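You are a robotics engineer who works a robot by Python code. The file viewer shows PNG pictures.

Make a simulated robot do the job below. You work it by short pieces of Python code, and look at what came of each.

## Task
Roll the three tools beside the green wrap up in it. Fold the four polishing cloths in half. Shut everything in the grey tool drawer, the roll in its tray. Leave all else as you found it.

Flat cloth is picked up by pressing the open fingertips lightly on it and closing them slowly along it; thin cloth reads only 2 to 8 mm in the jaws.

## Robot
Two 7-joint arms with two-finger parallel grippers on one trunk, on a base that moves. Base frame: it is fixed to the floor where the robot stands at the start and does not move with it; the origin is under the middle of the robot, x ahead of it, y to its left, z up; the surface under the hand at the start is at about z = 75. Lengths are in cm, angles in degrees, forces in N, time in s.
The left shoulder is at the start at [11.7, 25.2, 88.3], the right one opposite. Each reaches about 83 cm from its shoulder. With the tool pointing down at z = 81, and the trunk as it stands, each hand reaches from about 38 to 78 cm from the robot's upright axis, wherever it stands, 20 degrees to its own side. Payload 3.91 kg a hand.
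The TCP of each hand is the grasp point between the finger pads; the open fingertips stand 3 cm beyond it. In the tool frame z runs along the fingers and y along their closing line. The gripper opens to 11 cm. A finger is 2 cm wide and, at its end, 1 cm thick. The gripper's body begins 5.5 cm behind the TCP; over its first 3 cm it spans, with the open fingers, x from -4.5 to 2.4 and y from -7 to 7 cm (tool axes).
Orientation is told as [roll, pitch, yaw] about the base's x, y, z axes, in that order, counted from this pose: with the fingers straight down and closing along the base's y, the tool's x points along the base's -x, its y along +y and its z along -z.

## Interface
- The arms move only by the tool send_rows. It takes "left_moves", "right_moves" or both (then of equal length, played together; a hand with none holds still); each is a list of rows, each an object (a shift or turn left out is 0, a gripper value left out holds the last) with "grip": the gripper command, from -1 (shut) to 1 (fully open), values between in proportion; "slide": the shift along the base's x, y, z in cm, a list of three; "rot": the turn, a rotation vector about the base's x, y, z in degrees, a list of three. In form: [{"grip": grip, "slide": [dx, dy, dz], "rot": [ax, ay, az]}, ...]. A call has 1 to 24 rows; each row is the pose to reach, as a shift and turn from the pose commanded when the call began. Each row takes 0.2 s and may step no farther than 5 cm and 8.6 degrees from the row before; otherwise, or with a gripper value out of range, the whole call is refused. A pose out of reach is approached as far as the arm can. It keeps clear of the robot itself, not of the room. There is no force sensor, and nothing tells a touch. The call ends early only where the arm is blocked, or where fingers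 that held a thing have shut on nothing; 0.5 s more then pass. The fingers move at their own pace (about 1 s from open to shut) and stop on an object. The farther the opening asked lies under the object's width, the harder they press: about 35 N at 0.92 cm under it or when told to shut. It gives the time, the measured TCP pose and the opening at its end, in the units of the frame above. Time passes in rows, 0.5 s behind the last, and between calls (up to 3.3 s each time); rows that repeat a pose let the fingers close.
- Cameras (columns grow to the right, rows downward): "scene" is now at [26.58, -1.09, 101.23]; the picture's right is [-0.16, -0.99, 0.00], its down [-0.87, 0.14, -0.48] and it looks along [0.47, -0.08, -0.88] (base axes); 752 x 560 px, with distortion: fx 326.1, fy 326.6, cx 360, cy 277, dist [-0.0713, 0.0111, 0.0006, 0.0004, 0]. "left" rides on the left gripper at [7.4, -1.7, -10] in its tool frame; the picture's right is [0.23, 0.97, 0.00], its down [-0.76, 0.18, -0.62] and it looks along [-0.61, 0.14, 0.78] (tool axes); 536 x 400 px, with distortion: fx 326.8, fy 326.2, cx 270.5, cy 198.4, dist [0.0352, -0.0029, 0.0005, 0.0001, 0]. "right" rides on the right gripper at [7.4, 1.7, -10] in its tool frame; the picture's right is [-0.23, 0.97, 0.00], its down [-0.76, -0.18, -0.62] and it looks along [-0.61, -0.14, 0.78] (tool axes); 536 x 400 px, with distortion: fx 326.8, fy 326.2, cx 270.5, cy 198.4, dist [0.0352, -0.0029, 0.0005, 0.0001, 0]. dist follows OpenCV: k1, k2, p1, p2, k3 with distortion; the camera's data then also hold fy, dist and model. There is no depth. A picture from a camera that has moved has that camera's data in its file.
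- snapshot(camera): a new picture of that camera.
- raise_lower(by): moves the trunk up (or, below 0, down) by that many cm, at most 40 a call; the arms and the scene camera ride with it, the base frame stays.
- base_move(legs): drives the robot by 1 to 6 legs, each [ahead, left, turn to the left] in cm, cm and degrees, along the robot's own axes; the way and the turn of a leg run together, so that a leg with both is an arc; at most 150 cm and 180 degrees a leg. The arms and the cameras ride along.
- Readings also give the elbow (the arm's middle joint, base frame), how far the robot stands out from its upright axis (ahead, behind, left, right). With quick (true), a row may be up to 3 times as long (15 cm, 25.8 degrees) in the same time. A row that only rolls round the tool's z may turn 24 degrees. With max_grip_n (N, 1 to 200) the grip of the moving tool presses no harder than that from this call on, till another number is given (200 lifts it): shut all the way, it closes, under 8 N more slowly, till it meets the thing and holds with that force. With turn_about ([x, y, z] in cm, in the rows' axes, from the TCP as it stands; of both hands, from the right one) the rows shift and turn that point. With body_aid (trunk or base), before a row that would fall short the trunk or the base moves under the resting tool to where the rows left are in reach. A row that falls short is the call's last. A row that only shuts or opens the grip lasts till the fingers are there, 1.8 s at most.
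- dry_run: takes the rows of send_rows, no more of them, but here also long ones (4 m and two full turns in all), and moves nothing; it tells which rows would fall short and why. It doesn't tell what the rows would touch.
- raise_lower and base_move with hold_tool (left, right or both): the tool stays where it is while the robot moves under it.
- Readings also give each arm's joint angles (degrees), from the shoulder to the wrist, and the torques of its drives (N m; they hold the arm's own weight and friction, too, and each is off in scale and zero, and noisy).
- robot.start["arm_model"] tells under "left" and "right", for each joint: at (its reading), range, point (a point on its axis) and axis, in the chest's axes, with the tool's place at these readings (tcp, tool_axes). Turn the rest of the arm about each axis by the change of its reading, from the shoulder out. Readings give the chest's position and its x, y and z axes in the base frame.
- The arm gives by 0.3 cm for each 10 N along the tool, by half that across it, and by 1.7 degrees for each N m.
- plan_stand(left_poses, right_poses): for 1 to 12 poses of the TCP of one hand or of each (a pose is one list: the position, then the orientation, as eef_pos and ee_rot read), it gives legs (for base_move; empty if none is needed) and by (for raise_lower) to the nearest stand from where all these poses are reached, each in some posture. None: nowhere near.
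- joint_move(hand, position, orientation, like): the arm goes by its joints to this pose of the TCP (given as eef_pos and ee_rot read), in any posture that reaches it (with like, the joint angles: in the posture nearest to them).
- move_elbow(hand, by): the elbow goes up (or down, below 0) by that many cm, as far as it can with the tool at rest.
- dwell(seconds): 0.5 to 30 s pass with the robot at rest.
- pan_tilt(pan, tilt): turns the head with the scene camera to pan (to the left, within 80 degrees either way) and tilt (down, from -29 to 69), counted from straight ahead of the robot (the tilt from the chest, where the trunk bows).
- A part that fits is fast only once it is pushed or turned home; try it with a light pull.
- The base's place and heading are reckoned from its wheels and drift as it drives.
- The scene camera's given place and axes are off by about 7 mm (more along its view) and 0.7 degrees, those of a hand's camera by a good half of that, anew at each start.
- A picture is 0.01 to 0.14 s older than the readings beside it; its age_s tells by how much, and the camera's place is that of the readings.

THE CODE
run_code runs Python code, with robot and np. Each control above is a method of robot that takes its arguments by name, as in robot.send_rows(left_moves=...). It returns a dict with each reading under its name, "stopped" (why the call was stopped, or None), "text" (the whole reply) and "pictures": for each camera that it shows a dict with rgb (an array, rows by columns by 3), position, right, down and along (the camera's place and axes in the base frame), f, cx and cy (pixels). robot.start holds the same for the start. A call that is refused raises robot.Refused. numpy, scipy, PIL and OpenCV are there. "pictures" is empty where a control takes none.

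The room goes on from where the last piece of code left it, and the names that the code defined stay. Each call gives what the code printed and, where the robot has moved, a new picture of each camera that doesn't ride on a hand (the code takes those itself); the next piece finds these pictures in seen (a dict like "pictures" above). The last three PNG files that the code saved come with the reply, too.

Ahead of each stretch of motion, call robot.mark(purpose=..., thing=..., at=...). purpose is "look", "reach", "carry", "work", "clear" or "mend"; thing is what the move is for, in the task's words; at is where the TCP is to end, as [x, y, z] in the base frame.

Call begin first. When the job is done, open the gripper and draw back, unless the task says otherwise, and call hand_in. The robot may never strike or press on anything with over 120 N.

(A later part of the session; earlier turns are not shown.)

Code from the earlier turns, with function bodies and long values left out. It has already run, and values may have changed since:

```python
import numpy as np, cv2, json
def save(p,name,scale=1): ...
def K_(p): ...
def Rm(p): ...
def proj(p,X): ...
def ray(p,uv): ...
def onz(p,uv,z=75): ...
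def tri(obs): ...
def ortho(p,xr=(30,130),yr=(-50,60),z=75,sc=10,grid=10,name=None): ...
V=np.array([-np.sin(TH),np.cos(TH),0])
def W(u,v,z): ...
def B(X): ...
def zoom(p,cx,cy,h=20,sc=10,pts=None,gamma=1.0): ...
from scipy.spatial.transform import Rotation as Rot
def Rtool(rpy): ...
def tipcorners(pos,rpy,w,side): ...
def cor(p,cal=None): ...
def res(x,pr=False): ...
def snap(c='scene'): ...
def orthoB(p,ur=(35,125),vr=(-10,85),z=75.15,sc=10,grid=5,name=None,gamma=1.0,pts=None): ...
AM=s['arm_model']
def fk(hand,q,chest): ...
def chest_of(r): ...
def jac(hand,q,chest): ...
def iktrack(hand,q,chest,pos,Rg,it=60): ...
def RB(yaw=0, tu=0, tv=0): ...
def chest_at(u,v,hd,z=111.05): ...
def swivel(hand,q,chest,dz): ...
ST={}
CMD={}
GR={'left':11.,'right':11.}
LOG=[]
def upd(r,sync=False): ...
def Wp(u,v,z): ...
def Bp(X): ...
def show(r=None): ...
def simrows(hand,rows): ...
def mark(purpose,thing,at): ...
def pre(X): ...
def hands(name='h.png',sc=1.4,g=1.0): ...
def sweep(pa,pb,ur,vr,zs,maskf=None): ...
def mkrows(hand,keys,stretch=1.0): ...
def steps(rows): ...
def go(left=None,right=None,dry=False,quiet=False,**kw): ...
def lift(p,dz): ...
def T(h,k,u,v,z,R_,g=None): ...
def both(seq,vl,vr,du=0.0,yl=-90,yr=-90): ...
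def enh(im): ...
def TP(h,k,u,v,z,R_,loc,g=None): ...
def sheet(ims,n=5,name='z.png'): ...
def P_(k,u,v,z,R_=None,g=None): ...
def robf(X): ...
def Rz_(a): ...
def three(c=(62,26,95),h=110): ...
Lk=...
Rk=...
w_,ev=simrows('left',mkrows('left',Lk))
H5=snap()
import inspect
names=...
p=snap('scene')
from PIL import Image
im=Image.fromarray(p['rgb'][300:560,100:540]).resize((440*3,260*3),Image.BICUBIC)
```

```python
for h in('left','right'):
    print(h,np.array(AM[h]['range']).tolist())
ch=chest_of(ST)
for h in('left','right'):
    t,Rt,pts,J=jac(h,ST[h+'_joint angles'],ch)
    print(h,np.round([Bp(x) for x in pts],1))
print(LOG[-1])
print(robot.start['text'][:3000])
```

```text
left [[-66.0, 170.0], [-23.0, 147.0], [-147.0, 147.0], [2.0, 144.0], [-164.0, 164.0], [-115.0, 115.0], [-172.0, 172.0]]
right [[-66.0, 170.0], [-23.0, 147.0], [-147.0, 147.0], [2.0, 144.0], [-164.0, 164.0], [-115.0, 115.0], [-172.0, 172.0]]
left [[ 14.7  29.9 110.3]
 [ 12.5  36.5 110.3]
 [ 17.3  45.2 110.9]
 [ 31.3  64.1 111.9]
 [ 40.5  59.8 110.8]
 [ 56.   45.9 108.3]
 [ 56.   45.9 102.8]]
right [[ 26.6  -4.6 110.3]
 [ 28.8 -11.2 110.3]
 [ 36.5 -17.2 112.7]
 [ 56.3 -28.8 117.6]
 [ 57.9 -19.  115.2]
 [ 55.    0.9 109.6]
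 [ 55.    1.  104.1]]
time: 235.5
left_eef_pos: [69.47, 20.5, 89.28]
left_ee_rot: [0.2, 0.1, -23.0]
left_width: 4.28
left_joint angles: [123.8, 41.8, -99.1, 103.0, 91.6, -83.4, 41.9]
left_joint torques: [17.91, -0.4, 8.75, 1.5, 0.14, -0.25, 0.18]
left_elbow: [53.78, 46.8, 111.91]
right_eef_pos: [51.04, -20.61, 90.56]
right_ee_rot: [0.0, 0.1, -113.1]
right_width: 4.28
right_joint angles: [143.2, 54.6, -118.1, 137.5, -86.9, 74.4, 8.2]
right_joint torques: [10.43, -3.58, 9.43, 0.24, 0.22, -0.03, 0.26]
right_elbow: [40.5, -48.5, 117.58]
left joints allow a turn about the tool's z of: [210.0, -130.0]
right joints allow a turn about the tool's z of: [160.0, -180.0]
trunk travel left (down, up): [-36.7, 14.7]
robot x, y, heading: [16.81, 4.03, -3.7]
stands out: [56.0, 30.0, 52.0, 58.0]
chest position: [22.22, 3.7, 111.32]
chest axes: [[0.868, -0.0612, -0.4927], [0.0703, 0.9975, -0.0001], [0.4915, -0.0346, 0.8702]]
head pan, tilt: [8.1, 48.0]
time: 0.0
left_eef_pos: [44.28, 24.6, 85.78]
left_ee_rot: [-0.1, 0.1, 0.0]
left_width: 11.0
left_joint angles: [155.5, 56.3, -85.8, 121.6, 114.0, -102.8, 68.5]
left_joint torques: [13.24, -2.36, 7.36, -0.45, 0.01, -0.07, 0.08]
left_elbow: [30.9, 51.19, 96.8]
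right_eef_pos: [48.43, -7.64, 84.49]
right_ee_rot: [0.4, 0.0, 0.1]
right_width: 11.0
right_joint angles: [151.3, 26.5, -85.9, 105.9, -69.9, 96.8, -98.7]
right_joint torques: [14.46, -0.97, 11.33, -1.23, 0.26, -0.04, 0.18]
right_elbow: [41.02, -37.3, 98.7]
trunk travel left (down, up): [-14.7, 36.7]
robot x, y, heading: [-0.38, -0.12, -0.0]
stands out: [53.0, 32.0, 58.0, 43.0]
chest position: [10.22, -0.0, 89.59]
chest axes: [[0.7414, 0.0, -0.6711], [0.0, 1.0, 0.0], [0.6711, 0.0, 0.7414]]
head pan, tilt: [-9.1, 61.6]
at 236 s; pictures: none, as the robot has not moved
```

```python
def family(hand,chest,pos,Rg,q0=None,step=4.0):
    # follow the self-motion both ways; returns list of (q, elbow bench)
    rg=np.array(AM[hand]['range']); q0=ST[hand+'_joint angles'] if q0 is None else q0
    q,n,pts=iktrack(hand,q0,chest,pos,Rg,it=200)
    if n>0.3: return None,n
    out=[(q.copy(),Bp(pts[3]))]; qq0=q.copy()
    for sgn in(1,-1):
        q=qq0.copy(); prev=None; lst=[]
        for k in range(60):
            t,Rt,pts,J=jac(hand,q,chest); nv=np.linalg.svd(J)[2][-1]
            if prev is None: nv=nv*np.sign(nv[2] if abs(nv[2])>1e-3 else 1)*sgn
            elif nv@prev<0: nv=-nv
            prev=nv; qn=q+step*nv
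            if np.any(qn<rg[:,0]+1.5) or np.any(qn>rg[:,1]-1.5): break
            q,n,pts=iktrack(hand,qn,chest,pos,Rg)
            lst.append((q.copy(),Bp(pts[3])))
        out=out+lst if sgn==1 else lst[::-1]+out
    return out,(qq0,)
def rep(name,hand,ch,pos,Rg):
    f,x=family(hand,ch,pos,Rg)
    if f is None: print(name,hand,'unreach %.1f'%x); return
    t,Rt,pts=fk(hand,x[0],ch)
    print(name,hand,'near',np.round(Bp(pts[3])),np.round(x[0]).astype(int),'| ends',np.round(f[0][1]),np.round(f[-1][1]),'maxv %.0f'%max(e[1] for q,e in f))
for st in[(-3,17,0,100),(-8,17,0,100),(-3,17,0,111),(-3,14,10,111),(-3,20,0,105)]:
    ch=chest_at(*st); print('stand',st)
    rep('handle',  'left',ch,Wp(38.2,39,64.6),RB(90,0,-50))
    rep('pulled',  'left',ch,Wp(12,39,64.6),RB(90,0,-50))
    rep('pinch','left',ch,Wp(55.6,35.5,78),RB(-90)); rep('pinch','right',ch,Wp(55.6,17.5,78),RB(-90))
    rep('lay','left',ch,Wp(26,35.5,65),RB(-90)); rep('lay','right',ch,Wp(26,17.5,65),RB(-90))
```

```text
stand (-3, 17, 0, 100)
handle left near [14. 68. 79.] [ 55  56 -69 140 -14 -79 171] | ends [14. 68. 79.] [-5. 30. 70.] maxv 68
pulled left unreach 3.3
pinch left near [36. 59. 99.] [128  35 -96  91  91 -85 -35] | ends [ 35.  51. 114.] [35. 55. 86.] maxv 59
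pinch right near [ 40.  -9. 103.] [ 134    5 -106   73  -77   78  -25] | ends [ 36.  -1. 113.] [38. -6. 87.] maxv -1
lay left unreach 1.4
lay right near [40. -7. 95.] [ 123    3 -117  124 -109   70   35] | ends [ 35.   6. 111.] [ 29. -12.  74.] maxv 6
stand (-8, 17, 0, 100)
handle left near [13. 68. 80.] [ 65  55 -72 133  -6 -76 171] | ends [13. 68. 80.] [-5. 31. 68.] maxv 68
pulled left unreach 5.2
pinch left near [32. 56. 99.] [127  29 -95  76  92 -86 -43] | ends [ 32.  49. 111.] [32. 52. 87.] maxv 56
pinch right near [ 35.  -5. 101.] [ 132    0 -106   55  -76   80  -37] | ends [ 33.   0. 108.] [32. -0. 87.] maxv 0
lay left near [26. 65. 93.] [ 116   48 -113  137   62  -75    5] | ends [ 31.  57. 106.] [13. 62. 74.] maxv 66
lay right near [35. -9. 96.] [ 124    6 -116  118 -105   68   25] | ends [ 29.   6. 112.] [ 24. -12.  74.] maxv 6
stand (-3, 17, 0, 111)
handle left near [ 9. 65. 86.] [ 37  47 -61 117 -23 -62 171] | ends [ 9. 65. 86.] [-6. 30. 80.] maxv 65
pulled left near [-23.  54.  95.] [-36  22 -21 127 -73 -29 171] | ends [-23.  54.  95.] [-24.  31.  97.] maxv 54
pinch left near [ 35.  56. 106.] [ 113   30 -102   79   87  -73  -40] | ends [ 36.  50. 117.] [29. 47. 87.] maxv 57
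pinch right near [ 38.  -5. 107.] [ 117    0 -112   59  -81   70  -32] | ends [ 37.  -0. 114.] [31.  0. 91.] maxv 0
lay left near [29. 62. 99.] [  99   41 -124  126   45  -65   10] | ends [ 34.  57. 105.] [-4. 30. 80.] maxv 65
lay right near [36. -7. 99.] [ 104    3 -126  108 -119   63   28] | ends [ 36.   2. 109.] [ 15. -11.  78.] maxv 2
stand (-3, 14, 10, 111)
handle left near [ 7. 63. 87.] [ 54  45 -76 112 -17 -57 171] | ends [ 7. 63. 87.] [-5. 27. 79.] maxv 63
pulled left near [-21.  59.  92.] [-20  44 -36 128 -60 -42 171] | ends [-21.  59.  92.] [-24.  24.  93.] maxv 59
pinch left near [ 31.  52. 105.] [ 112   16 -101   65   89  -75  -51] | ends [ 33.  46. 115.] [26. 33. 90.] maxv 52
pinch right near [ 42.  -8. 108.] [ 119   12 -114   71  -82   67  -22] | ends [ 41.  -2. 116.] [33. -1. 88.] maxv -1
lay left near [23. 62. 99.] [ 101   36 -123  120   51  -63   -2] | ends [ 29.  56. 107.] [-3. 27. 79.] maxv 64
lay right near [40. -5. 99.] [ 104    7 -126  111 -121   63   37] | ends [ 39.   4. 109.] [ 18. -12.  78.] maxv 4
stand (-3, 20, 0, 105)
handle left near [14. 68. 81.] [ 49  48 -70 129 -19 -76 171] | ends [14. 68. 81.] [-7. 33. 75.] maxv 68
pulled left near [-18.  63.  88.] [-28  36 -40 137 -74 -53 171] | ends [-18.  63.  88.] [-25.  35.  97.] maxv 63
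pinch left near [ 36.  59. 102.] [121  29 -99  85  89 -80 -34] | ends [ 37.  51. 115.] [33. 54. 87.] maxv 59
pinch right near [ 39.  -7. 105.] [ 127    8 -110   72  -80   73  -28] | ends [ 37.  -0. 114.] [34. -3. 87.] maxv -0
lay left near [32. 64. 95.] [ 107   38 -120  135   51  -73   16] | ends [ 38.  55. 105.] [10. 60. 74.] maxv 66
lay right near [38. -7. 97.] [ 114    8 -123  122 -117   67   32] | ends [ 36.   6. 111.] [ 21. -11.  75.] maxv 6
at 236 s; pictures: none, as the robot has not moved
```

```python
def simpath(hand,q,ch,keys,p0,R0_,verbose=True):
    sv=CMD[hand]; CMD[hand]=(p0,R0_)
    try: rows=mkrows(hand,keys)
    finally: CMD[hand]=sv
    rg=np.array(AM[hand]['range']); out=[]
    for i,w in enumerate(rows):
        q,n,pts=iktrack(hand,q,ch,p0+w['slide'],Rot.from_rotvec(w['rot'],degrees=True).as_matrix()@R0_)
        out.append((i+1,n,Bp(pts[3]),Bp(pts[5]),q.copy()))
    if verbose:
        for o in out[::3]+[out[-1]]: print(o[0],'err %.1f'%o[1],'elb',np.round(o[2]),'wr',np.round(o[3]),np.round(o[4]).astype(int))
    return out
for st in[(-5,13,5,111.3)]:
    ch=chest_at(*st); q=np.array(ST['left_joint angles']); p0,R0_,_=fk('left',q,ch); print(st,Bp(p0))
    Rh=RB(-90,0,-50)
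    keys=[P_(8,32,40,80,RB(-60,0,-30),4.2),P_(14,33,40,69,Rh,4.2),P_(18,38.2,40,64.6,Rh,4.2),P_(20,38.2,40,64.6,Rh,0),P_(26,25,40,64.6,RB(-90,0,-35)),P_(32,10,40,64.6,RB(-90,0,-20)),P_(36,10,40,76,RB(-90,0,-10)),P_(44,40,37,88,RB(-90)),P_(50,55.6,35.5,80,RB(-90))]
    o=simpath('left',q,ch,keys,p0,R0_); print('max elbow v',max(x[2][1] for x in o))
```

```text
(-5, 13, 5, 111.3) [44.67 37.48 89.25]
1 err 0.0 elb [ 24.  62. 112.] wr [ 43.  37. 107.] [ 124   44 -100  108   88  -82   41]
4 err 0.0 elb [ 20.  65. 110.] wr [ 33.  38. 104.] [ 122   53 -106  128   68  -77   39]
7 err 0.0 elb [ 16.  68. 108.] wr [24. 39. 98.] [ 116   60 -115  142   38  -73   34]
10 err 0.0 elb [ 16.  68. 105.] wr [20. 40. 91.] [ 107   60 -124  140    8  -70   28]
13 err 0.0 elb [ 18.  66. 100.] wr [18. 40. 83.] [  98   53 -130  129  -16  -72   26]
16 err 0.0 elb [19. 63. 98.] wr [21. 40. 78.] [  95   47 -129  118  -18  -68   29]
19 err 0.0 elb [20. 62. 98.] wr [24. 40. 77.] [  94   45 -128  112  -16  -64   30]
22 err 0.0 elb [20. 63. 98.] wr [22. 40. 78.] [  94   46 -130  115  -15  -65   29]
25 err 0.0 elb [18. 65. 98.] wr [16. 40. 80.] [  93   50 -133  126  -11  -69   26]
28 err 0.0 elb [15. 66. 97.] wr [10. 40. 81.] [  88   53 -138  134  -13  -74   25]
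31 err 0.0 elb [12. 66. 96.] wr [ 4. 40. 82.] [  81   55 -141  139  -16  -78   25]
34 err 4.6 elb [12. 68. 99.] wr [ 6. 41. 85.] [  89   61 -142  143   -3  -78   18]
37 err 19.0 elb [  4.  72. 107.] wr [13. 48. 90.] [ 111   80 -141  143   23  -80   -1]
40 err 6.1 elb [ 16.  68. 112.] wr [ 25.  41. 102.] [ 130   61 -122  143   69  -74   -3]
43 err 0.0 elb [ 22.  63. 115.] wr [ 36.  37. 107.] [ 134   47 -114  122   91  -74  -23]
46 err 0.0 elb [ 27.  59. 114.] wr [ 46.  36. 105.] [ 129   36 -112   99   96  -73  -35]
49 err 0.0 elb [ 30.  53. 110.] wr [ 54.  36. 100.] [ 121   25 -112   74   97  -70  -48]
50 err 0.0 elb [ 31.  51. 109.] wr [56. 35. 99.] [ 119   22 -111   67   98  -70  -51]
max elbow v 71.7371911412143
at 236 s; pictures: none, as the robot has not moved
```

```python
for st in[(-5,13,5,123)]:
    ch0=chest_at(*st[:3],111.3); q=np.array(ST['left_joint angles']); p0,R0_,_=fk('left',q,ch0); p0=p0+[0,0,11.7]
    ch=chest_at(*st); q,n,_=iktrack('left',q,ch,p0,R0_); print(st,Bp(p0),n)
    Rh=RB(-90,0,-50)
    keys=[P_(8,33,39,80,RB(-60,0,-35),4.2),P_(14,33,39,69,Rh,4.2),P_(18,38.2,39,64.6,Rh,4.2),P_(20,38.2,39,64.6,Rh,0),P_(26,25,39,64.6,RB(-90,0,-42)),P_(32,10,39,64.6,RB(-90,0,-30)),P_(35,8,39,69,RB(-90,0,-30)),P_(38,15,39,77,RB(-90,0,-20)),P_(44,40,37,88,RB(-90)),P_(50,52,35.5,92,RB(-90))]
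    o=simpath('left',q,ch,keys,p0,R0_); print('max elbow v',max(x[2][1] for x in o))
```

```text
(-5, 13, 5, 123) [ 44.67  37.48 100.95] 0.000569155567292912
1 err 0.0 elb [ 23.  60. 124.] wr [ 43.  37. 118.] [ 117   41 -103  102   88  -79   38]
4 err 0.0 elb [ 20.  63. 120.] wr [ 32.  37. 109.] [ 111   47 -113  120   58  -69   42]
7 err 0.0 elb [ 18.  64. 115.] wr [23. 38. 99.] [  98   50 -123  125   18  -64   45]
10 err 0.0 elb [ 18.  62. 110.] wr [20. 39. 90.] [  89   45 -129  115   -7  -61   44]
13 err 0.0 elb [ 19.  59. 106.] wr [19. 39. 83.] [  82   38 -133  103  -21  -65   41]
16 err 0.0 elb [ 19.  56. 104.] wr [21. 39. 78.] [  78   32 -133   89  -22  -60   44]
19 err 0.0 elb [ 20.  55. 103.] wr [24. 39. 77.] [  77   29 -132   82  -21  -55   46]
22 err 0.0 elb [ 19.  55. 103.] wr [22. 39. 77.] [  77   31 -132   86  -21  -57   45]
25 err 0.0 elb [ 17.  58. 103.] wr [14. 39. 78.] [  74   35 -135   97  -22  -64   43]
28 err 0.0 elb [ 15.  59. 102.] wr [ 8. 39. 80.] [  71   38 -138  105  -22  -69   42]
31 err 0.0 elb [ 12.  60. 101.] wr [ 2. 39. 81.] [  66   40 -140  110  -23  -72   41]
34 err 0.0 elb [ 11.  61. 101.] wr [-1. 39. 83.] [  64   43 -141  117  -25  -77   39]
37 err 0.0 elb [ 13.  64. 107.] wr [ 4. 39. 92.] [  78   49 -141  133  -12  -75   29]
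40 err 0.0 elb [ 19.  64. 118.] wr [ 19.  39. 100.] [ 107   48 -137  134   33  -60   12]
43 err 0.0 elb [ 24.  59. 125.] wr [ 36.  37. 106.] [ 122   36 -132  109   83  -52  -22]
46 err 0.0 elb [ 27.  55. 125.] wr [ 45.  36. 109.] [ 121   29 -126   90   98  -58  -38]
49 err 0.0 elb [ 28.  52. 124.] wr [ 51.  36. 111.] [ 119   23 -123   75  105  -63  -48]
50 err 0.0 elb [ 29.  51. 124.] wr [ 52.  35. 111.] [ 118   21 -122   71  106  -64  -51]
max elbow v 64.70319958352562
at 236 s; pictures: none, as the robot has not moved
```

```python
mark('reach','grey tool drawer handle',Wp(38.2,39,64.6))
r=robot.base_move(legs=[[-17.9,6.6,-14.3]]); upd(r,True); print(r['stopped'],r['robot x, y, heading'],Bp(np.r_[r['robot x, y, heading'][:2],0])); show()
r=robot.raise_lower(by=12,hold_tool='both'); upd(r,True); show()
r=robot.pan_tilt(pan=15,tilt=56); upd(r); print(r['chest axes'],r['stands out'])
```

```text
None [0.73, 13.82, -18.1] [-4.73 13.01  0.  ]
l tcp [44.56 37.7  89.37] d [0. 0. 0.] rot err 0.0 w 4.28 elb [ 25.   61.1 111.9] q [124  42 -99 103  92 -83  42] tq [17.11  0.18  8.89  1.53 -0.02  0.01  0.14]
r tcp [32.82 -5.75 90.59] d [0. 0. 0.] rot err 0.0 w 4.28 elb [ 26.9 -35.  117.6] q [ 143   55 -118  138  -87   74    8] tq [10.31 -3.39  9.21  0.92  0.05  0.02  0.26]
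t 237.4 stopped None chest [5.82, 12.39, 111.33]
l tcp [44.52 37.68 89.22] d [0. 0. 0.] rot err 0.0 w 4.28 elb [ 23.4  56.7 119.9] q [  98   33 -109   85   88  -68   34] tq [19.28  0.83  8.64  1.93  0.05 -0.18  0.07]
r tcp [32.84 -5.79 90.48] d [0. 0. 0.] rot err 0.0 w 4.28 elb [ 27.1 -31.1 126.2] q [ 114   44 -130  122 -102   58    7] tq [12.88 -1.68  9.76  2.13  0.27  0.    0.19]
t 239.9 stopped None chest [1.41, 13.81, 123.94]
[[0.9246, -0.2997, -0.2352], [0.3083, 0.9513, 0.0], [0.2237, -0.0725, 0.9719]] [56.0, 28.0, 49.0, 54.0]
at 241 s; pictures: scene
```

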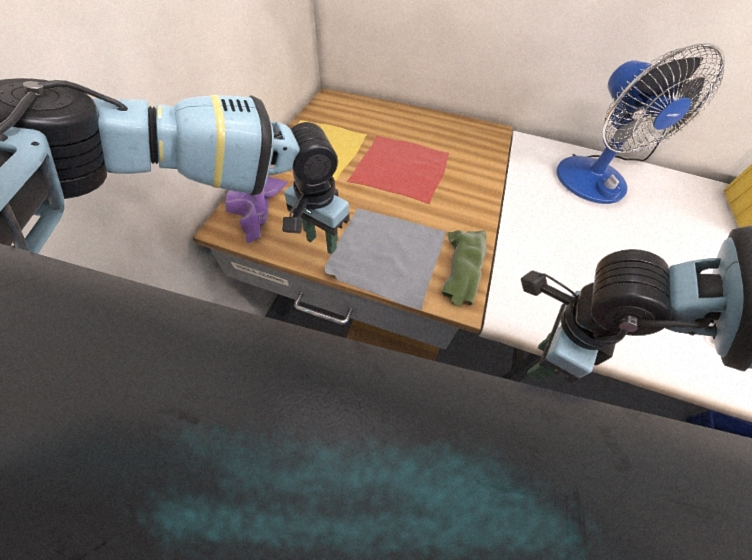

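```python
S1=snap(); 
a=zoom(p,277,440,h=50,sc=7); b=zoom(S1,323,308,h=35,sc=10)
sheet([a,b],2,'z.png')
print(Bp(S1['position']),Bp(p['position']))
for X in [(39.3,33.5,63.6),(39.3,44.4,63.6),(43,1,75),(43,75,75)]:
    print(X,proj(p,Wp(*X)),proj(S1,Wp(*X)))
orthoB(S1,name='o.png')
```

```text
[  6.99  15.76 138.6 ] [ 33.62  17.92 125.49]
(39.3, 33.5, 63.6) [[291.27 463.8 ]] [[336.23 320.44]]
(39.3, 44.4, 63.6) [[241.5  432.58]] [[297.56 307.1 ]]
(43, 1, 75) [[511.9  542.63]] [[480.68 329.94]]
(43, 75, 75) [[116.54 316.24]] [[191.65 237.26]]
at 241 s; pictures: z.png, o.png
```

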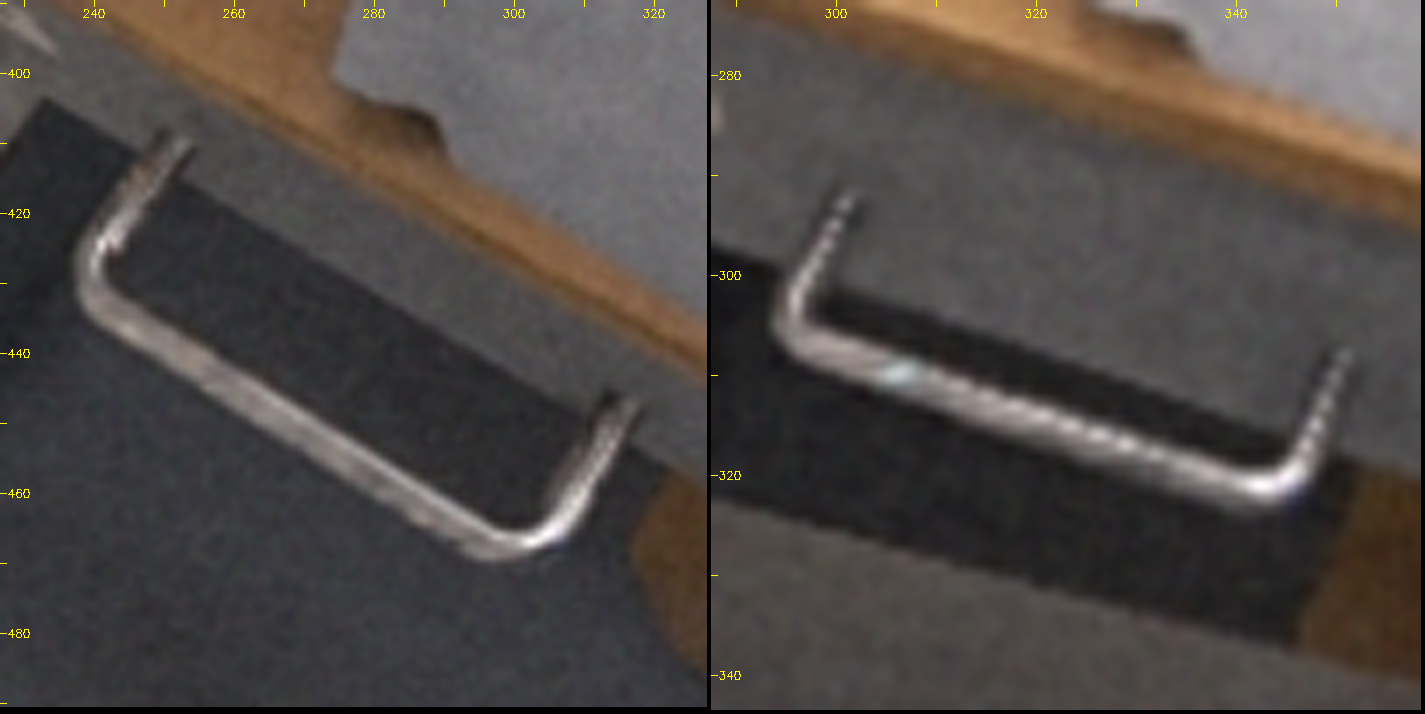

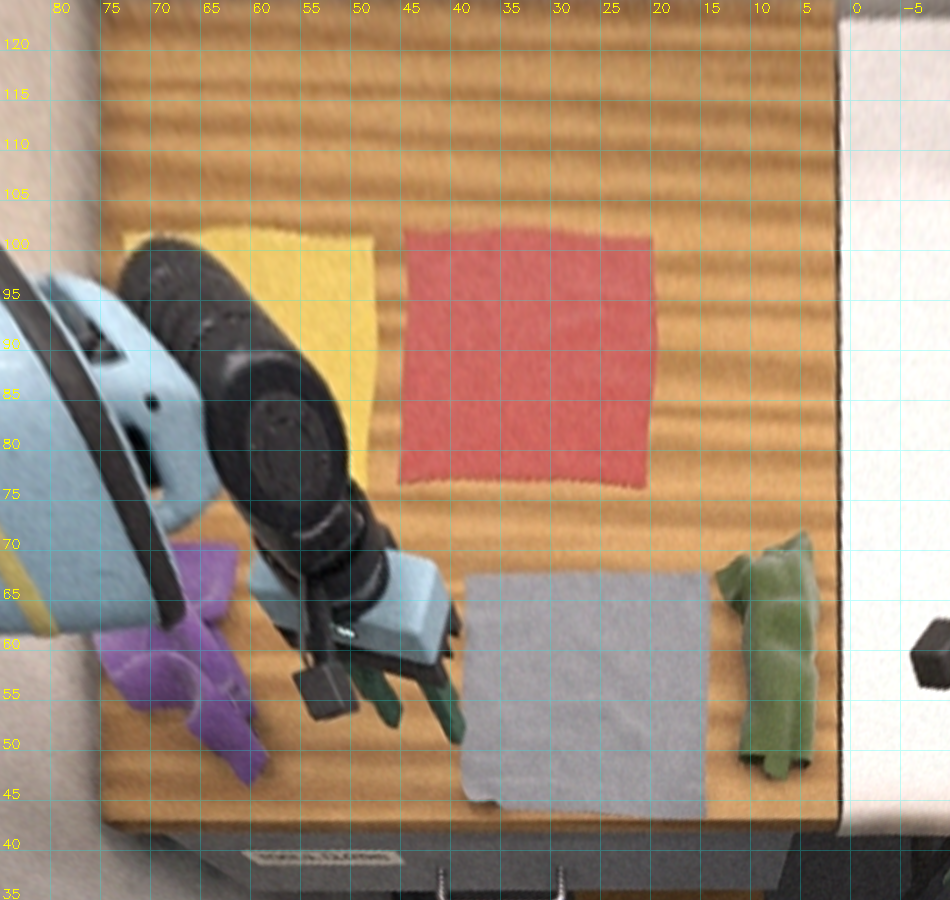

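```python
for nm,a,b in[('L corner',(237.5,431),(294.5,306.2)),('R corner',(302,470.5),(345.5,323.3)),('L post',(252.5,410),(301.5,291.8)),('R post',(316.5,447),(350.8,307.8))]:
    X,e=tri([(p,a),(S1,b)]); print(nm,Bp(X),e)
```

```text
L corner [39.15 45.15 63.82] [array([-0.1, -0.1]), array([0.1, 0.1])]
R corner [39.25 31.08 63.96] [array([0.7, 0.5]), array([-0.5, -0.3])]
L post [43.41 45.01 64.4 ] [array([-0.5, -0.5]), array([0.4, 0.3])]
R post [43.49 31.02 64.56] [array([-0.6, -0.4]), array([0.4, 0.2])]
at 241 s; pictures: none, as the robot has not moved
```

```python
Rh=RB(-90,0,-50)
keys=[P_(7,34.5,38,80,RB(-55,0,-30),4.2),P_(13,33.6,38,68.7,Rh,4.2)]
e,ev=simrows('left',mkrows('left',keys))
assert e<0.5 and ev<66
go(left=keys)
L=snap('left'); S=snap()
bar=np.array([Wp(39.2,v,64) for v in (33,35.5,38,40.5,43)])
save(zoom(L,268,200,h=200,sc=2,pts=proj(L,bar),gamma=0.8),'h.png')
```

```text
left sim: rows 13 step 2.3 cm 8.2 deg err 0.0 max elbow v 61.6 min z 106 limit margin 12 end q [  72.   31. -135.   93.  -20.  -62.   44.]
l tcp [33.67 37.99 68.77] d [ 0.07 -0.01  0.07] rot err 0.4 w 4.28 elb [ 15.1  57.8 104.3] q [  65   36 -123   93  -23  -59   35] tq [12.36  3.65  4.81  4.87 -0.32 -0.52  0.17]
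r tcp [32.9  -5.77 90.61] d [0.06 0.01 0.13] rot err 0.1 w 4.28 elb [ 27.1 -31.1 126.3] q [ 114   45 -130  122 -102   58    7] tq [12.75 -1.64  9.55  2.08  0.24 -0.07  0.19]
t 244.1 stopped None chest [1.42, 13.81, 123.93]
at 244 s; pictures: scene, h.png
```

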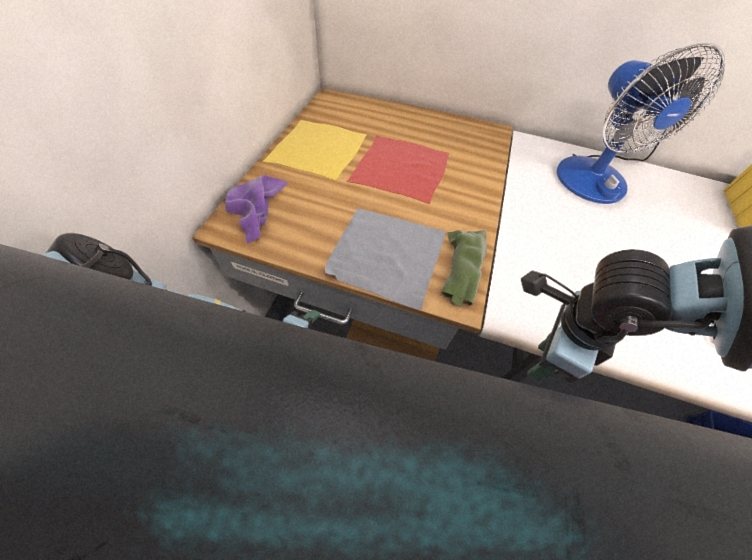

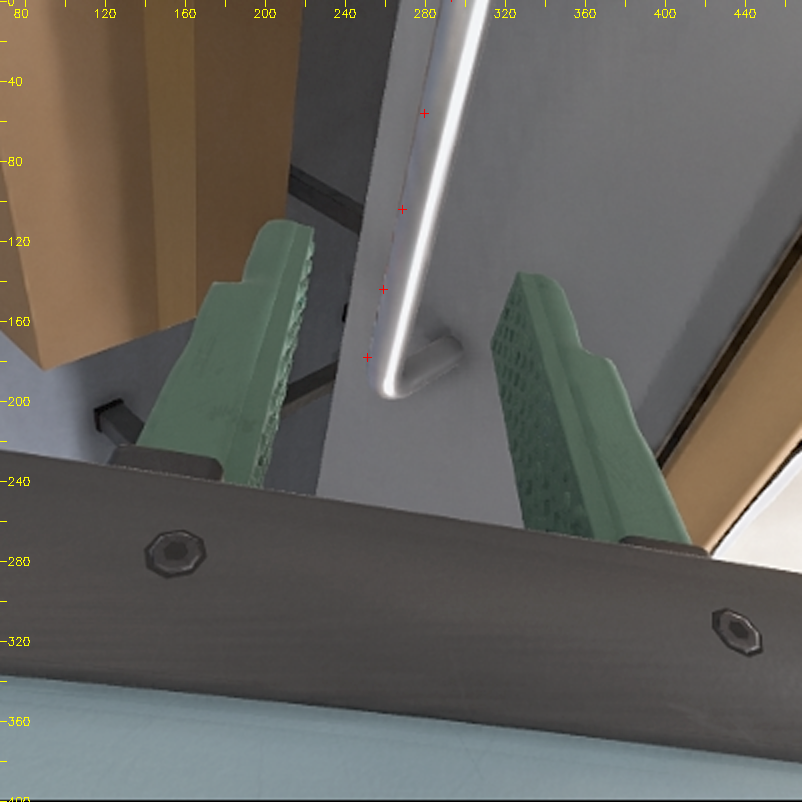

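```python
d=Rh[:,2]; print(B(d))
# bar from the hand camera's plane and the scene cameras' planes
def plane(pic,a,b):
    n=np.cross(ray(pic,a)[0],ray(pic,b)[0]); n/=np.linalg.norm(n); return n,n@pic['position']
pls=[plane(L,(304,0),(264,185)),plane(p,(245,435.5),(292,464.5)),plane(S1,(299,307.5),(340,321.3))]
A=np.array([q[0] for q in pls]+[V]); bb=np.array([q[1] for q in pls]+[V@Wp(0,38,0)]); w=np.array([3,1,1,1.])
X=np.linalg.lstsq(A*w[:,None],bb*w,rcond=None)[0]; print('bar',Bp(X),A@X-bb)
bu,_,bz=Bp(X)
def HB(k,u,tv,g,dep=1.2,dz=0): 
    R_=RB(-90,0,tv); return (k,Wp(u,38,bz+dz)-dep*R_[:,2],R_,g)
go(left=[HB(5,bu,-50,3.6),HB(8,bu,-50,1.0),HB(10,bu,-50,0)],max_grip_n=25)
L=snap('left'); save(zoom(L,268,200,h=200,sc=2,gamma=0.8),'h.png')
```

```text
[ 0.77 -0.   -0.64]
bar [38.99 38.   64.94] [ 0.01  0.13 -0.18  0.  ]
l tcp [37.95 38.01 65.64] d [-0.12  0.01 -0.07] rot err 0.6 w 1.2 elb [ 15.9  54.9 102.6] q [  63   30 -120   78  -23  -50   38] tq [17.65  3.18  7.11  2.42 -1.34 -1.61 -0.2 ]
r tcp [32.9  -5.76 90.62] d [0.06 0.02 0.14] rot err 0.1 w 4.28 elb [ 27.  -31.1 126.3] q [ 114   45 -130  122 -102   58    7] tq [12.49 -2.3   9.37  1.73  0.23 -0.05  0.15]
t 247.2 stopped None chest [1.43, 13.82, 123.93]
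at 247 s; pictures: scene, h.png
```

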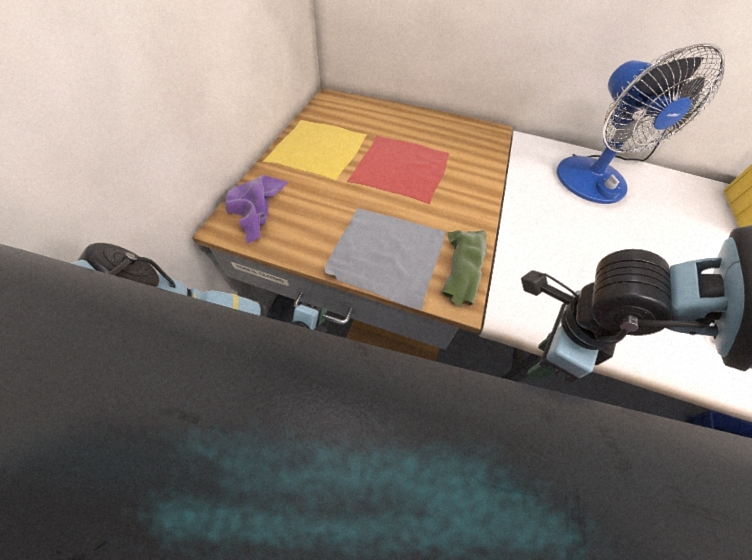

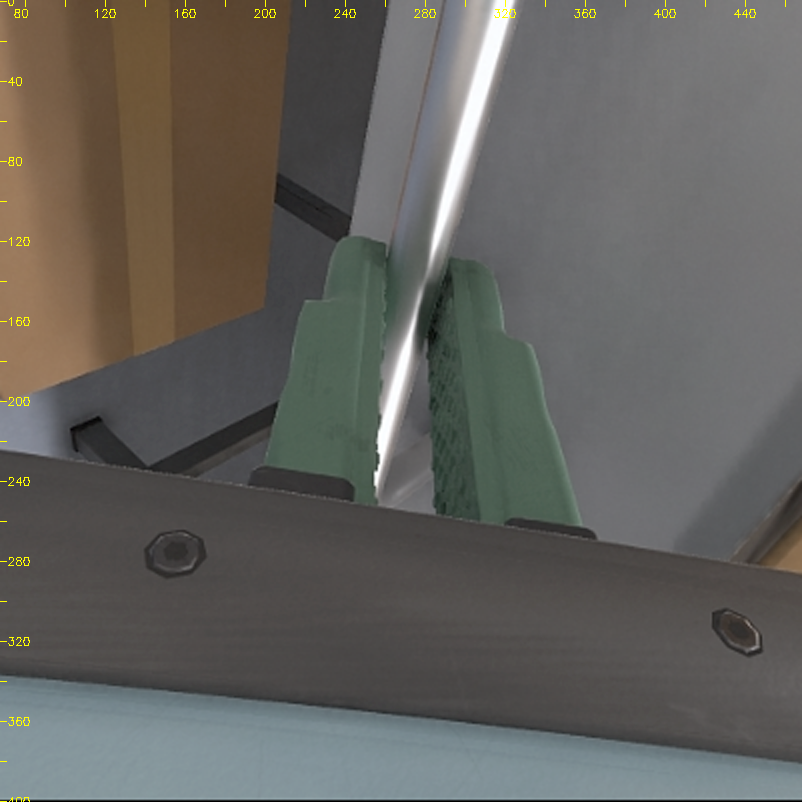

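```python
mark('work','grey tool drawer',Wp(9.5,38,65.8))
keys=[HB(3,bu-2,-49,0,dz=-0.2),HB(11,bu-16,-40,0,dz=-0.2),HB(20,bu-29,-30,0,dz=-0.2)]
e,ev=simrows('left',mkrows('left',keys))
go(left=keys,dry=True)
assert e<0.5 and ev<66
go(left=keys)
L=snap('left'); save(zoom(L,268,200,h=265,sc=2,gamma=0.8)[130:930],'h.png')
```

```text
left sim: rows 20 step 2.0 cm 1.3 deg err 0.0 max elbow v 60.8 min z 102 limit margin 16 end q [  50.   43. -131.  111.  -23.  -71.   33.]
left sim: rows 20 step 2.0 cm 1.3 deg err 0.0 max elbow v 60.8 min z 102 limit margin 16 end q [  50.   43. -131.  111.  -23.  -71.   33.]
dry: every row is in reach
l tcp [ 9.85 37.85 66.16] d [ 0.46 -0.15  0.38] rot err 1.6 w 1.2 elb [  5.5  61.7 101.5] q [  46   46 -124  111  -26  -69   30] tq [ 1.53  6.58 -1.16  5.02  1.16 -0.06 -0.29]
r tcp [32.88 -5.8  90.53] d [ 0.04 -0.02  0.05] rot err 0.1 w 4.28 elb [ 27.1 -31.1 126.3] q [ 114   44 -130  122 -102   58    7] tq [12.6  -2.36  9.51  1.89  0.19 -0.02  0.16]
t 251.6 stopped None chest [1.35, 13.78, 124.0]
at 252 s; pictures: scene, h.png
```

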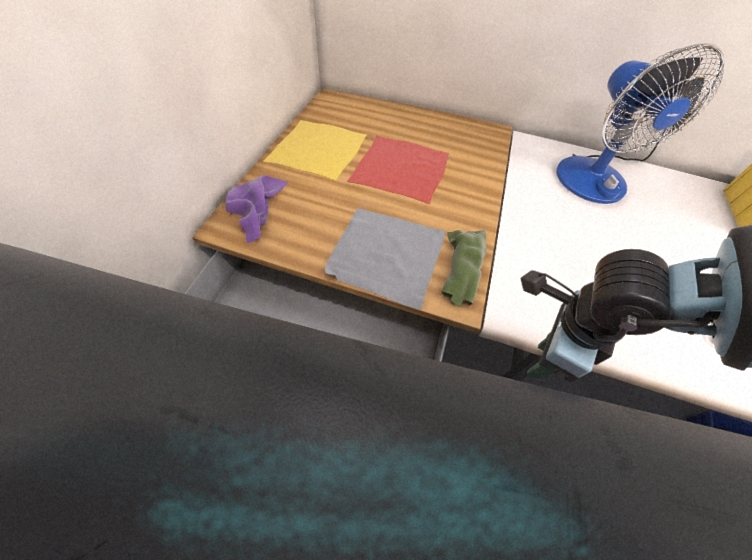

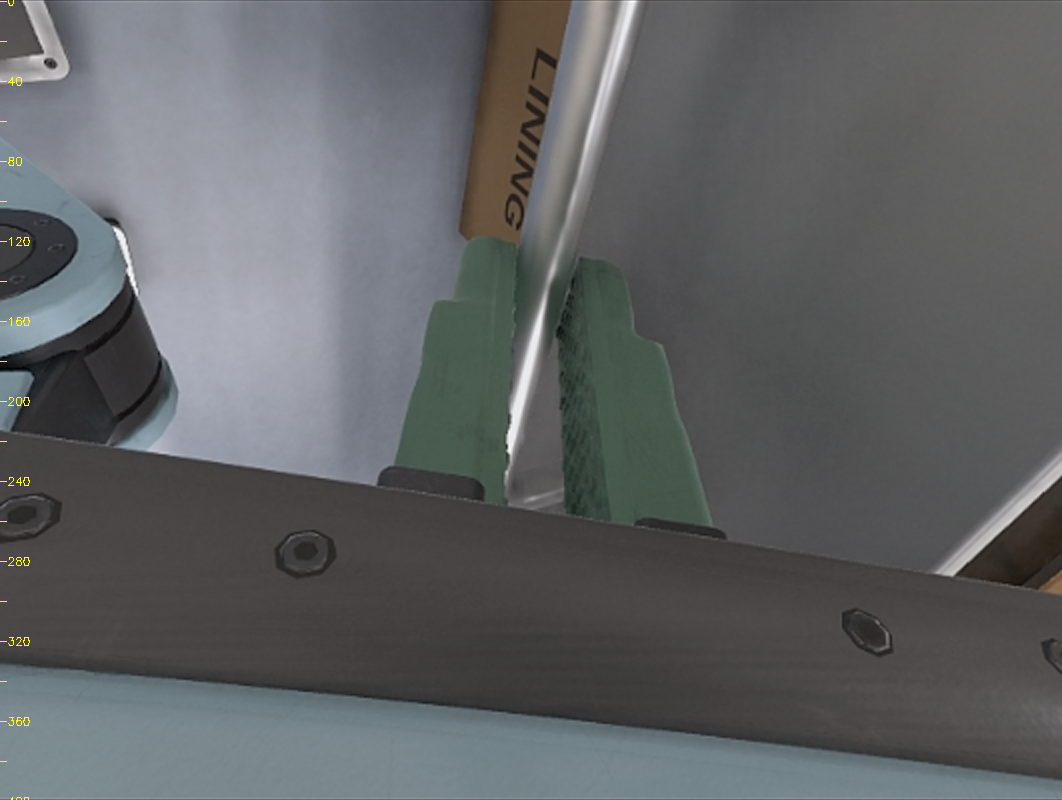

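```python
mark('clear','grey tool drawer',Wp(30,37,88))
Rc=RB(-90,0,-30); p0=Bp(CMD['left'][0])
keys=[P_(2,p0[0]+0.3,38,p0[2]+0.2,Rc,3.4),P_(5,7.6,38,69.7,Rc,4.2),P_(8,9,38,76.5,RB(-90,0,-25)),P_(12,19,37.5,82,RB(-90,0,-12)),P_(16,30,37,88,RB(-90))]
e,ev=simrows('left',mkrows('left',keys))
assert e<0.5 and ev<66
go(left=keys)
L=snap('left'); S=snap(); save(zoom(L,268,200,h=265,sc=2,gamma=0.8)[130:930],'h.png')
save(zoom(S,320,300,h=150,sc=4,gamma=0.8)[200:1000],'z.png')
```

```text
left sim: rows 16 step 3.6 cm 3.6 deg err 0.0 max elbow v 66.2 min z 102 limit margin 6 end q [  91.   48. -106.  118.   70.  -72.  -20.]
Traceback (most recent call last):
  File "code101", line 5, in <module>
    assert e<0.5 and ev<66
           ^^^^^^^^^^^^^^^
AssertionError
at 252 s; pictures: none, as the robot has not moved
```

```python
keys=[P_(2,p0[0]+0.3,38,p0[2]+0.2,Rc,3.4),P_(5,7.6,38,69.5,RB(-90,0,-36),4.2),P_(8,9,37.5,75.8,RB(-90,0,-48)),P_(12,22,36,78.5,RB(-90,0,-35)),P_(18,33,35.5,87,RB(-90,0,-3))]
e,ev=simrows('left',mkrows('left',keys))
assert e<0.5 and ev<65
go(left=keys)
L=snap('left'); S=snap(); save(zoom(L,268,200,h=265,sc=2,gamma=0.8)[130:930],'h.png')
save(zoom(S,320,300,h=150,sc=4,gamma=0.8)[200:1000],'z.png')
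```

```text
left sim: rows 18 step 4.1 cm 6.3 deg err 0.0 max elbow v 64.0 min z 102 limit margin 15 end q [  90.   43. -105.  113.   67.  -71.  -20.]
l tcp [33.03 35.54 87.08] d [0.03 0.04 0.08] rot err 0.2 w 4.23 elb [ 18.2  61.6 115. ] q [  86   44 -100  113   66  -74  -22] tq [15.99  1.06  8.49  3.69  0.   -0.13  0.08]
r tcp [32.86 -5.77 90.53] d [0.01 0.02 0.05] rot err 0.1 w 4.28 elb [ 27.1 -31.1 126.3] q [ 114   44 -130  122 -102   58    7] tq [13.34 -2.01  9.74  2.65  0.19  0.02  0.19]
t 255.6 stopped None chest [1.37, 13.8, 123.97]
at 256 s; pictures: scene, h.png, z.png
```

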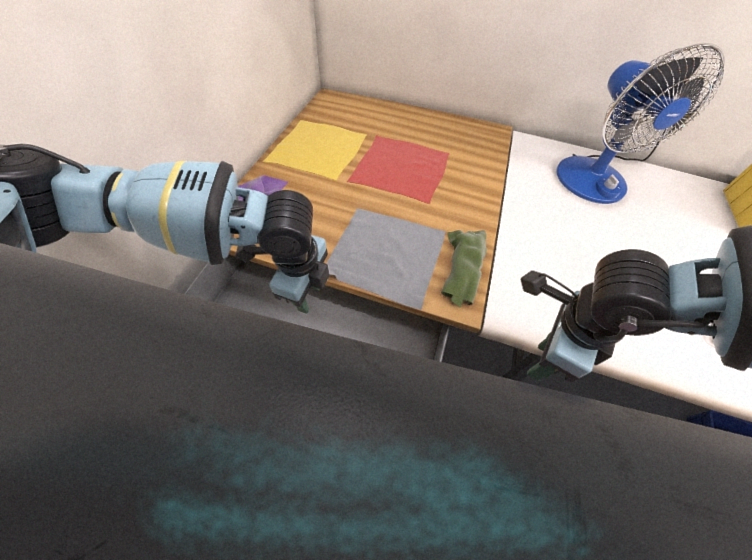

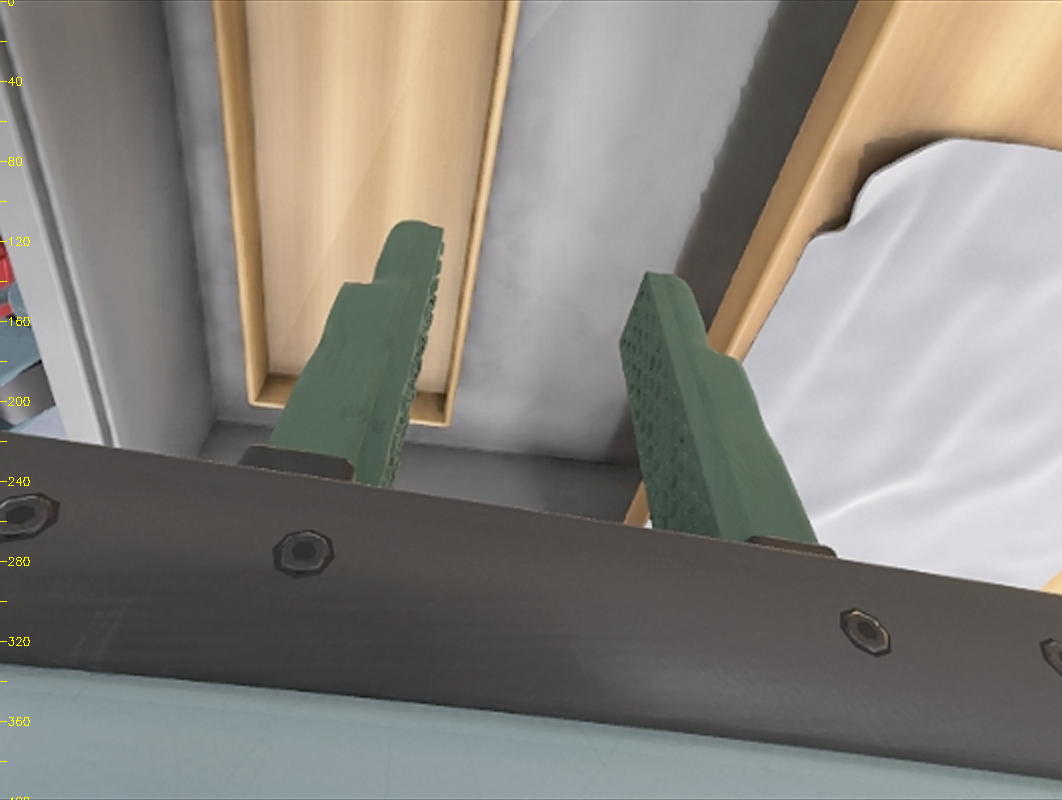

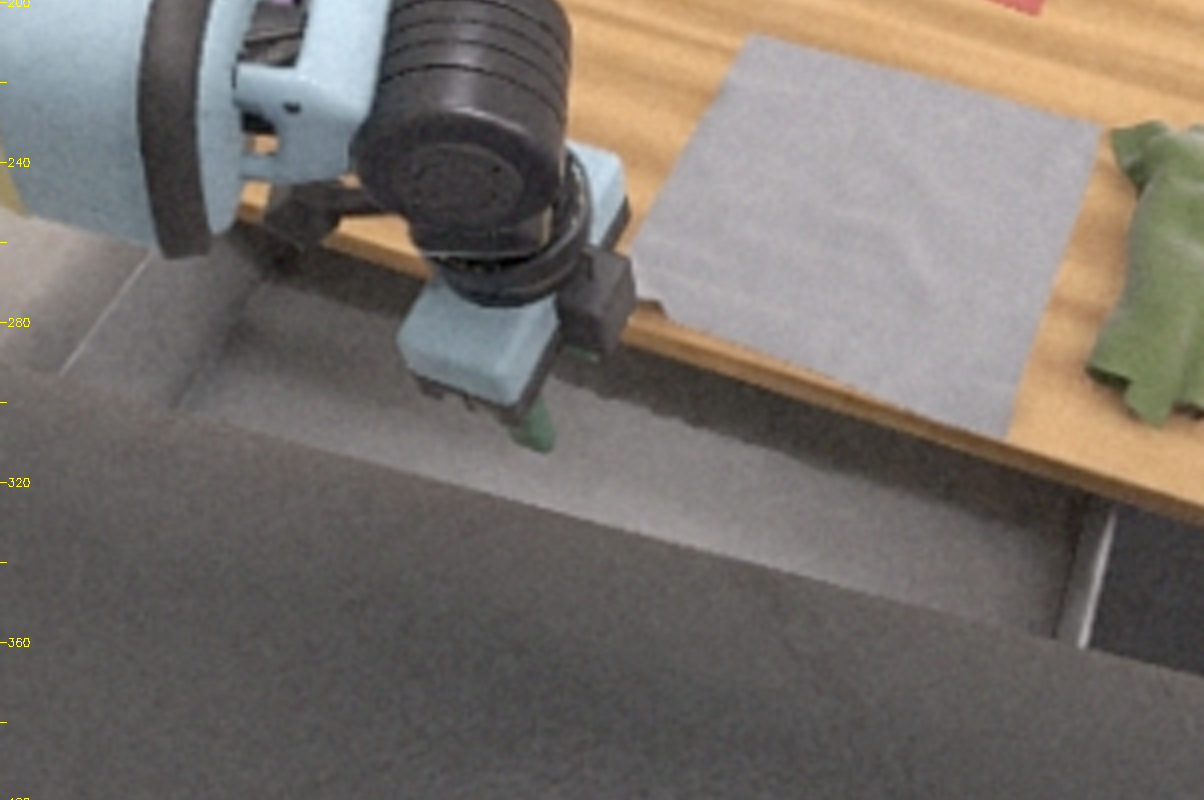

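```python
Ld=L
orthoB(L,ur=(8,55),vr=(0,55),z=60.8,sc=18,grid=5,name='o.png',gamma=0.8)
orthoB(S,ur=(20,60),vr=(-5,80),z=60.8,sc=14,grid=5,name='o2.png',gamma=0.7)
print(Bp(L['position']))
```

```text
[30.89 42.37 96.72]
at 256 s; pictures: o.png, o2.png
```

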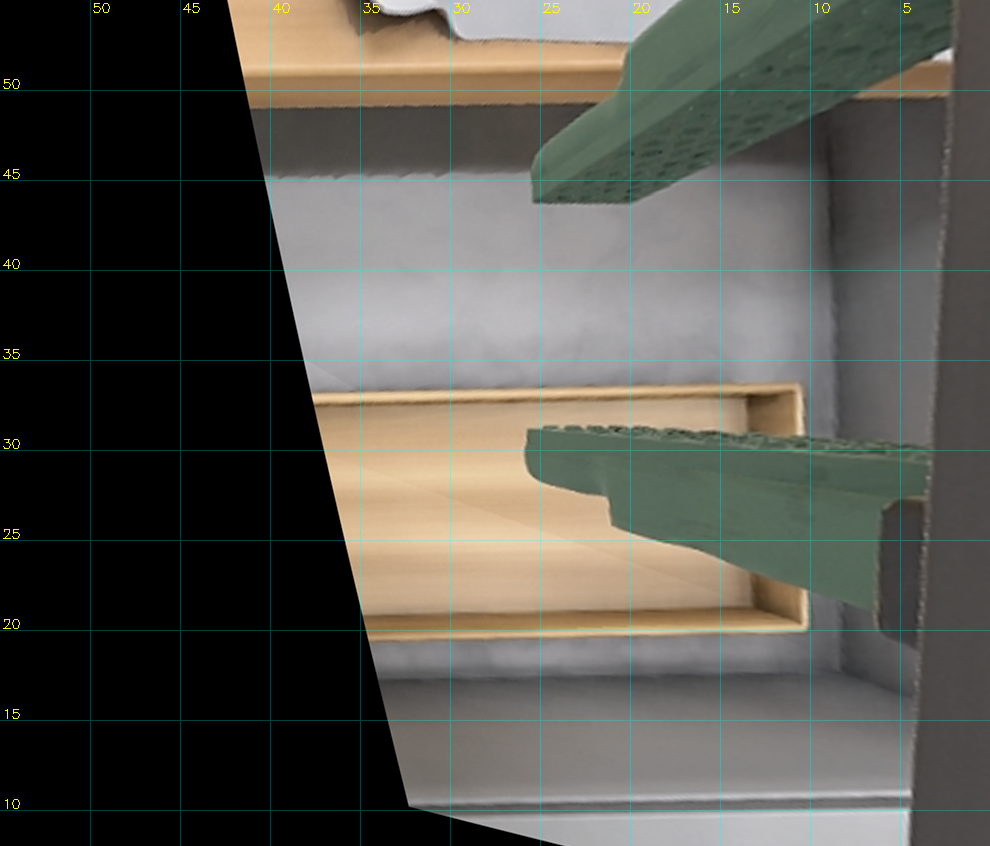

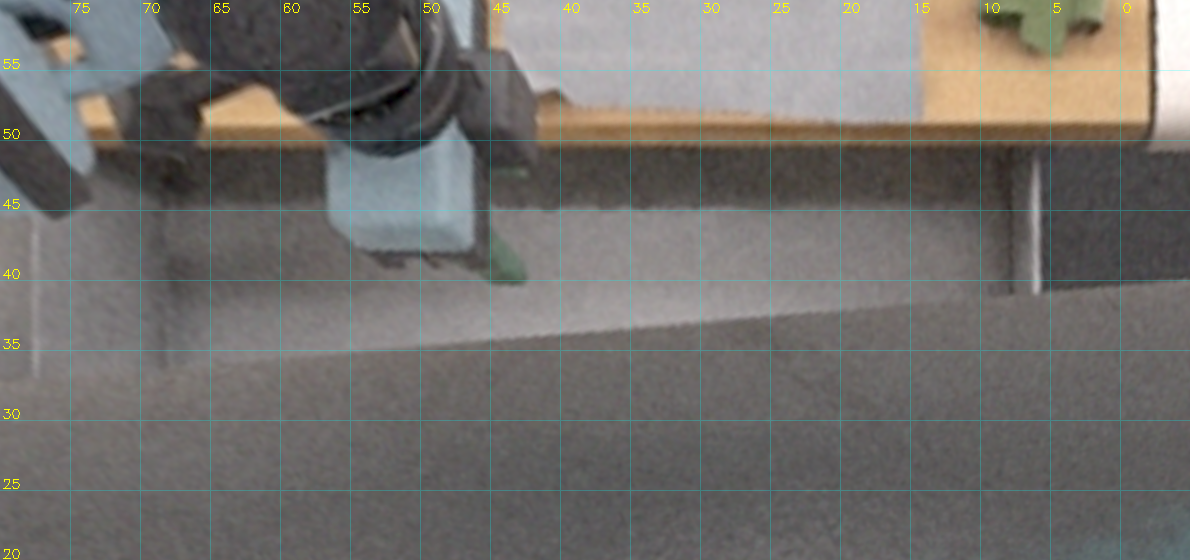

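```python
mark('reach','grey tool drawer',Wp(36,7.3,72))
keys=[P_(12,36,7.3,78.5,RB(-180),4.2)]
e,ev=simrows('right',mkrows('right',keys))
assert e<0.5
go(right=keys)
Rr=snap('right'); S=snap()
wall=np.array([Wp(u,7.3,71.3) for u in (20,25,30,35,40)])
save(zoom(Rr,268,200,h=265,sc=2,gamma=0.8,pts=proj(Rr,wall))[130:930],'h.png')
```

```text
right sim: rows 12 step 1.8 cm 7.7 deg err 0.0 max elbow v -18.0 min z 115 limit margin 17 end q [  90.   20. -120.   93. -107.   58.   87.]
l tcp [33.1  35.55 87.09] d [0.1  0.05 0.09] rot err 0.2 w 4.23 elb [ 18.3  61.6 115. ] q [  86   44 -100  113   66  -74  -22] tq [15.48  1.74  8.47  4.    0.02 -0.05  0.08]
r tcp [36.01  7.4  78.64] d [0.01 0.1  0.14] rot err 0.5 w 4.28 elb [ 31.2 -18.5 113.6] q [  88   21 -116   94 -109   61   86] tq [14.81 -1.16 10.4   2.99  0.09 -0.1   0.21]
t 258.4 stopped None chest [1.41, 13.83, 123.93]
at 258 s; pictures: scene, h.png
```

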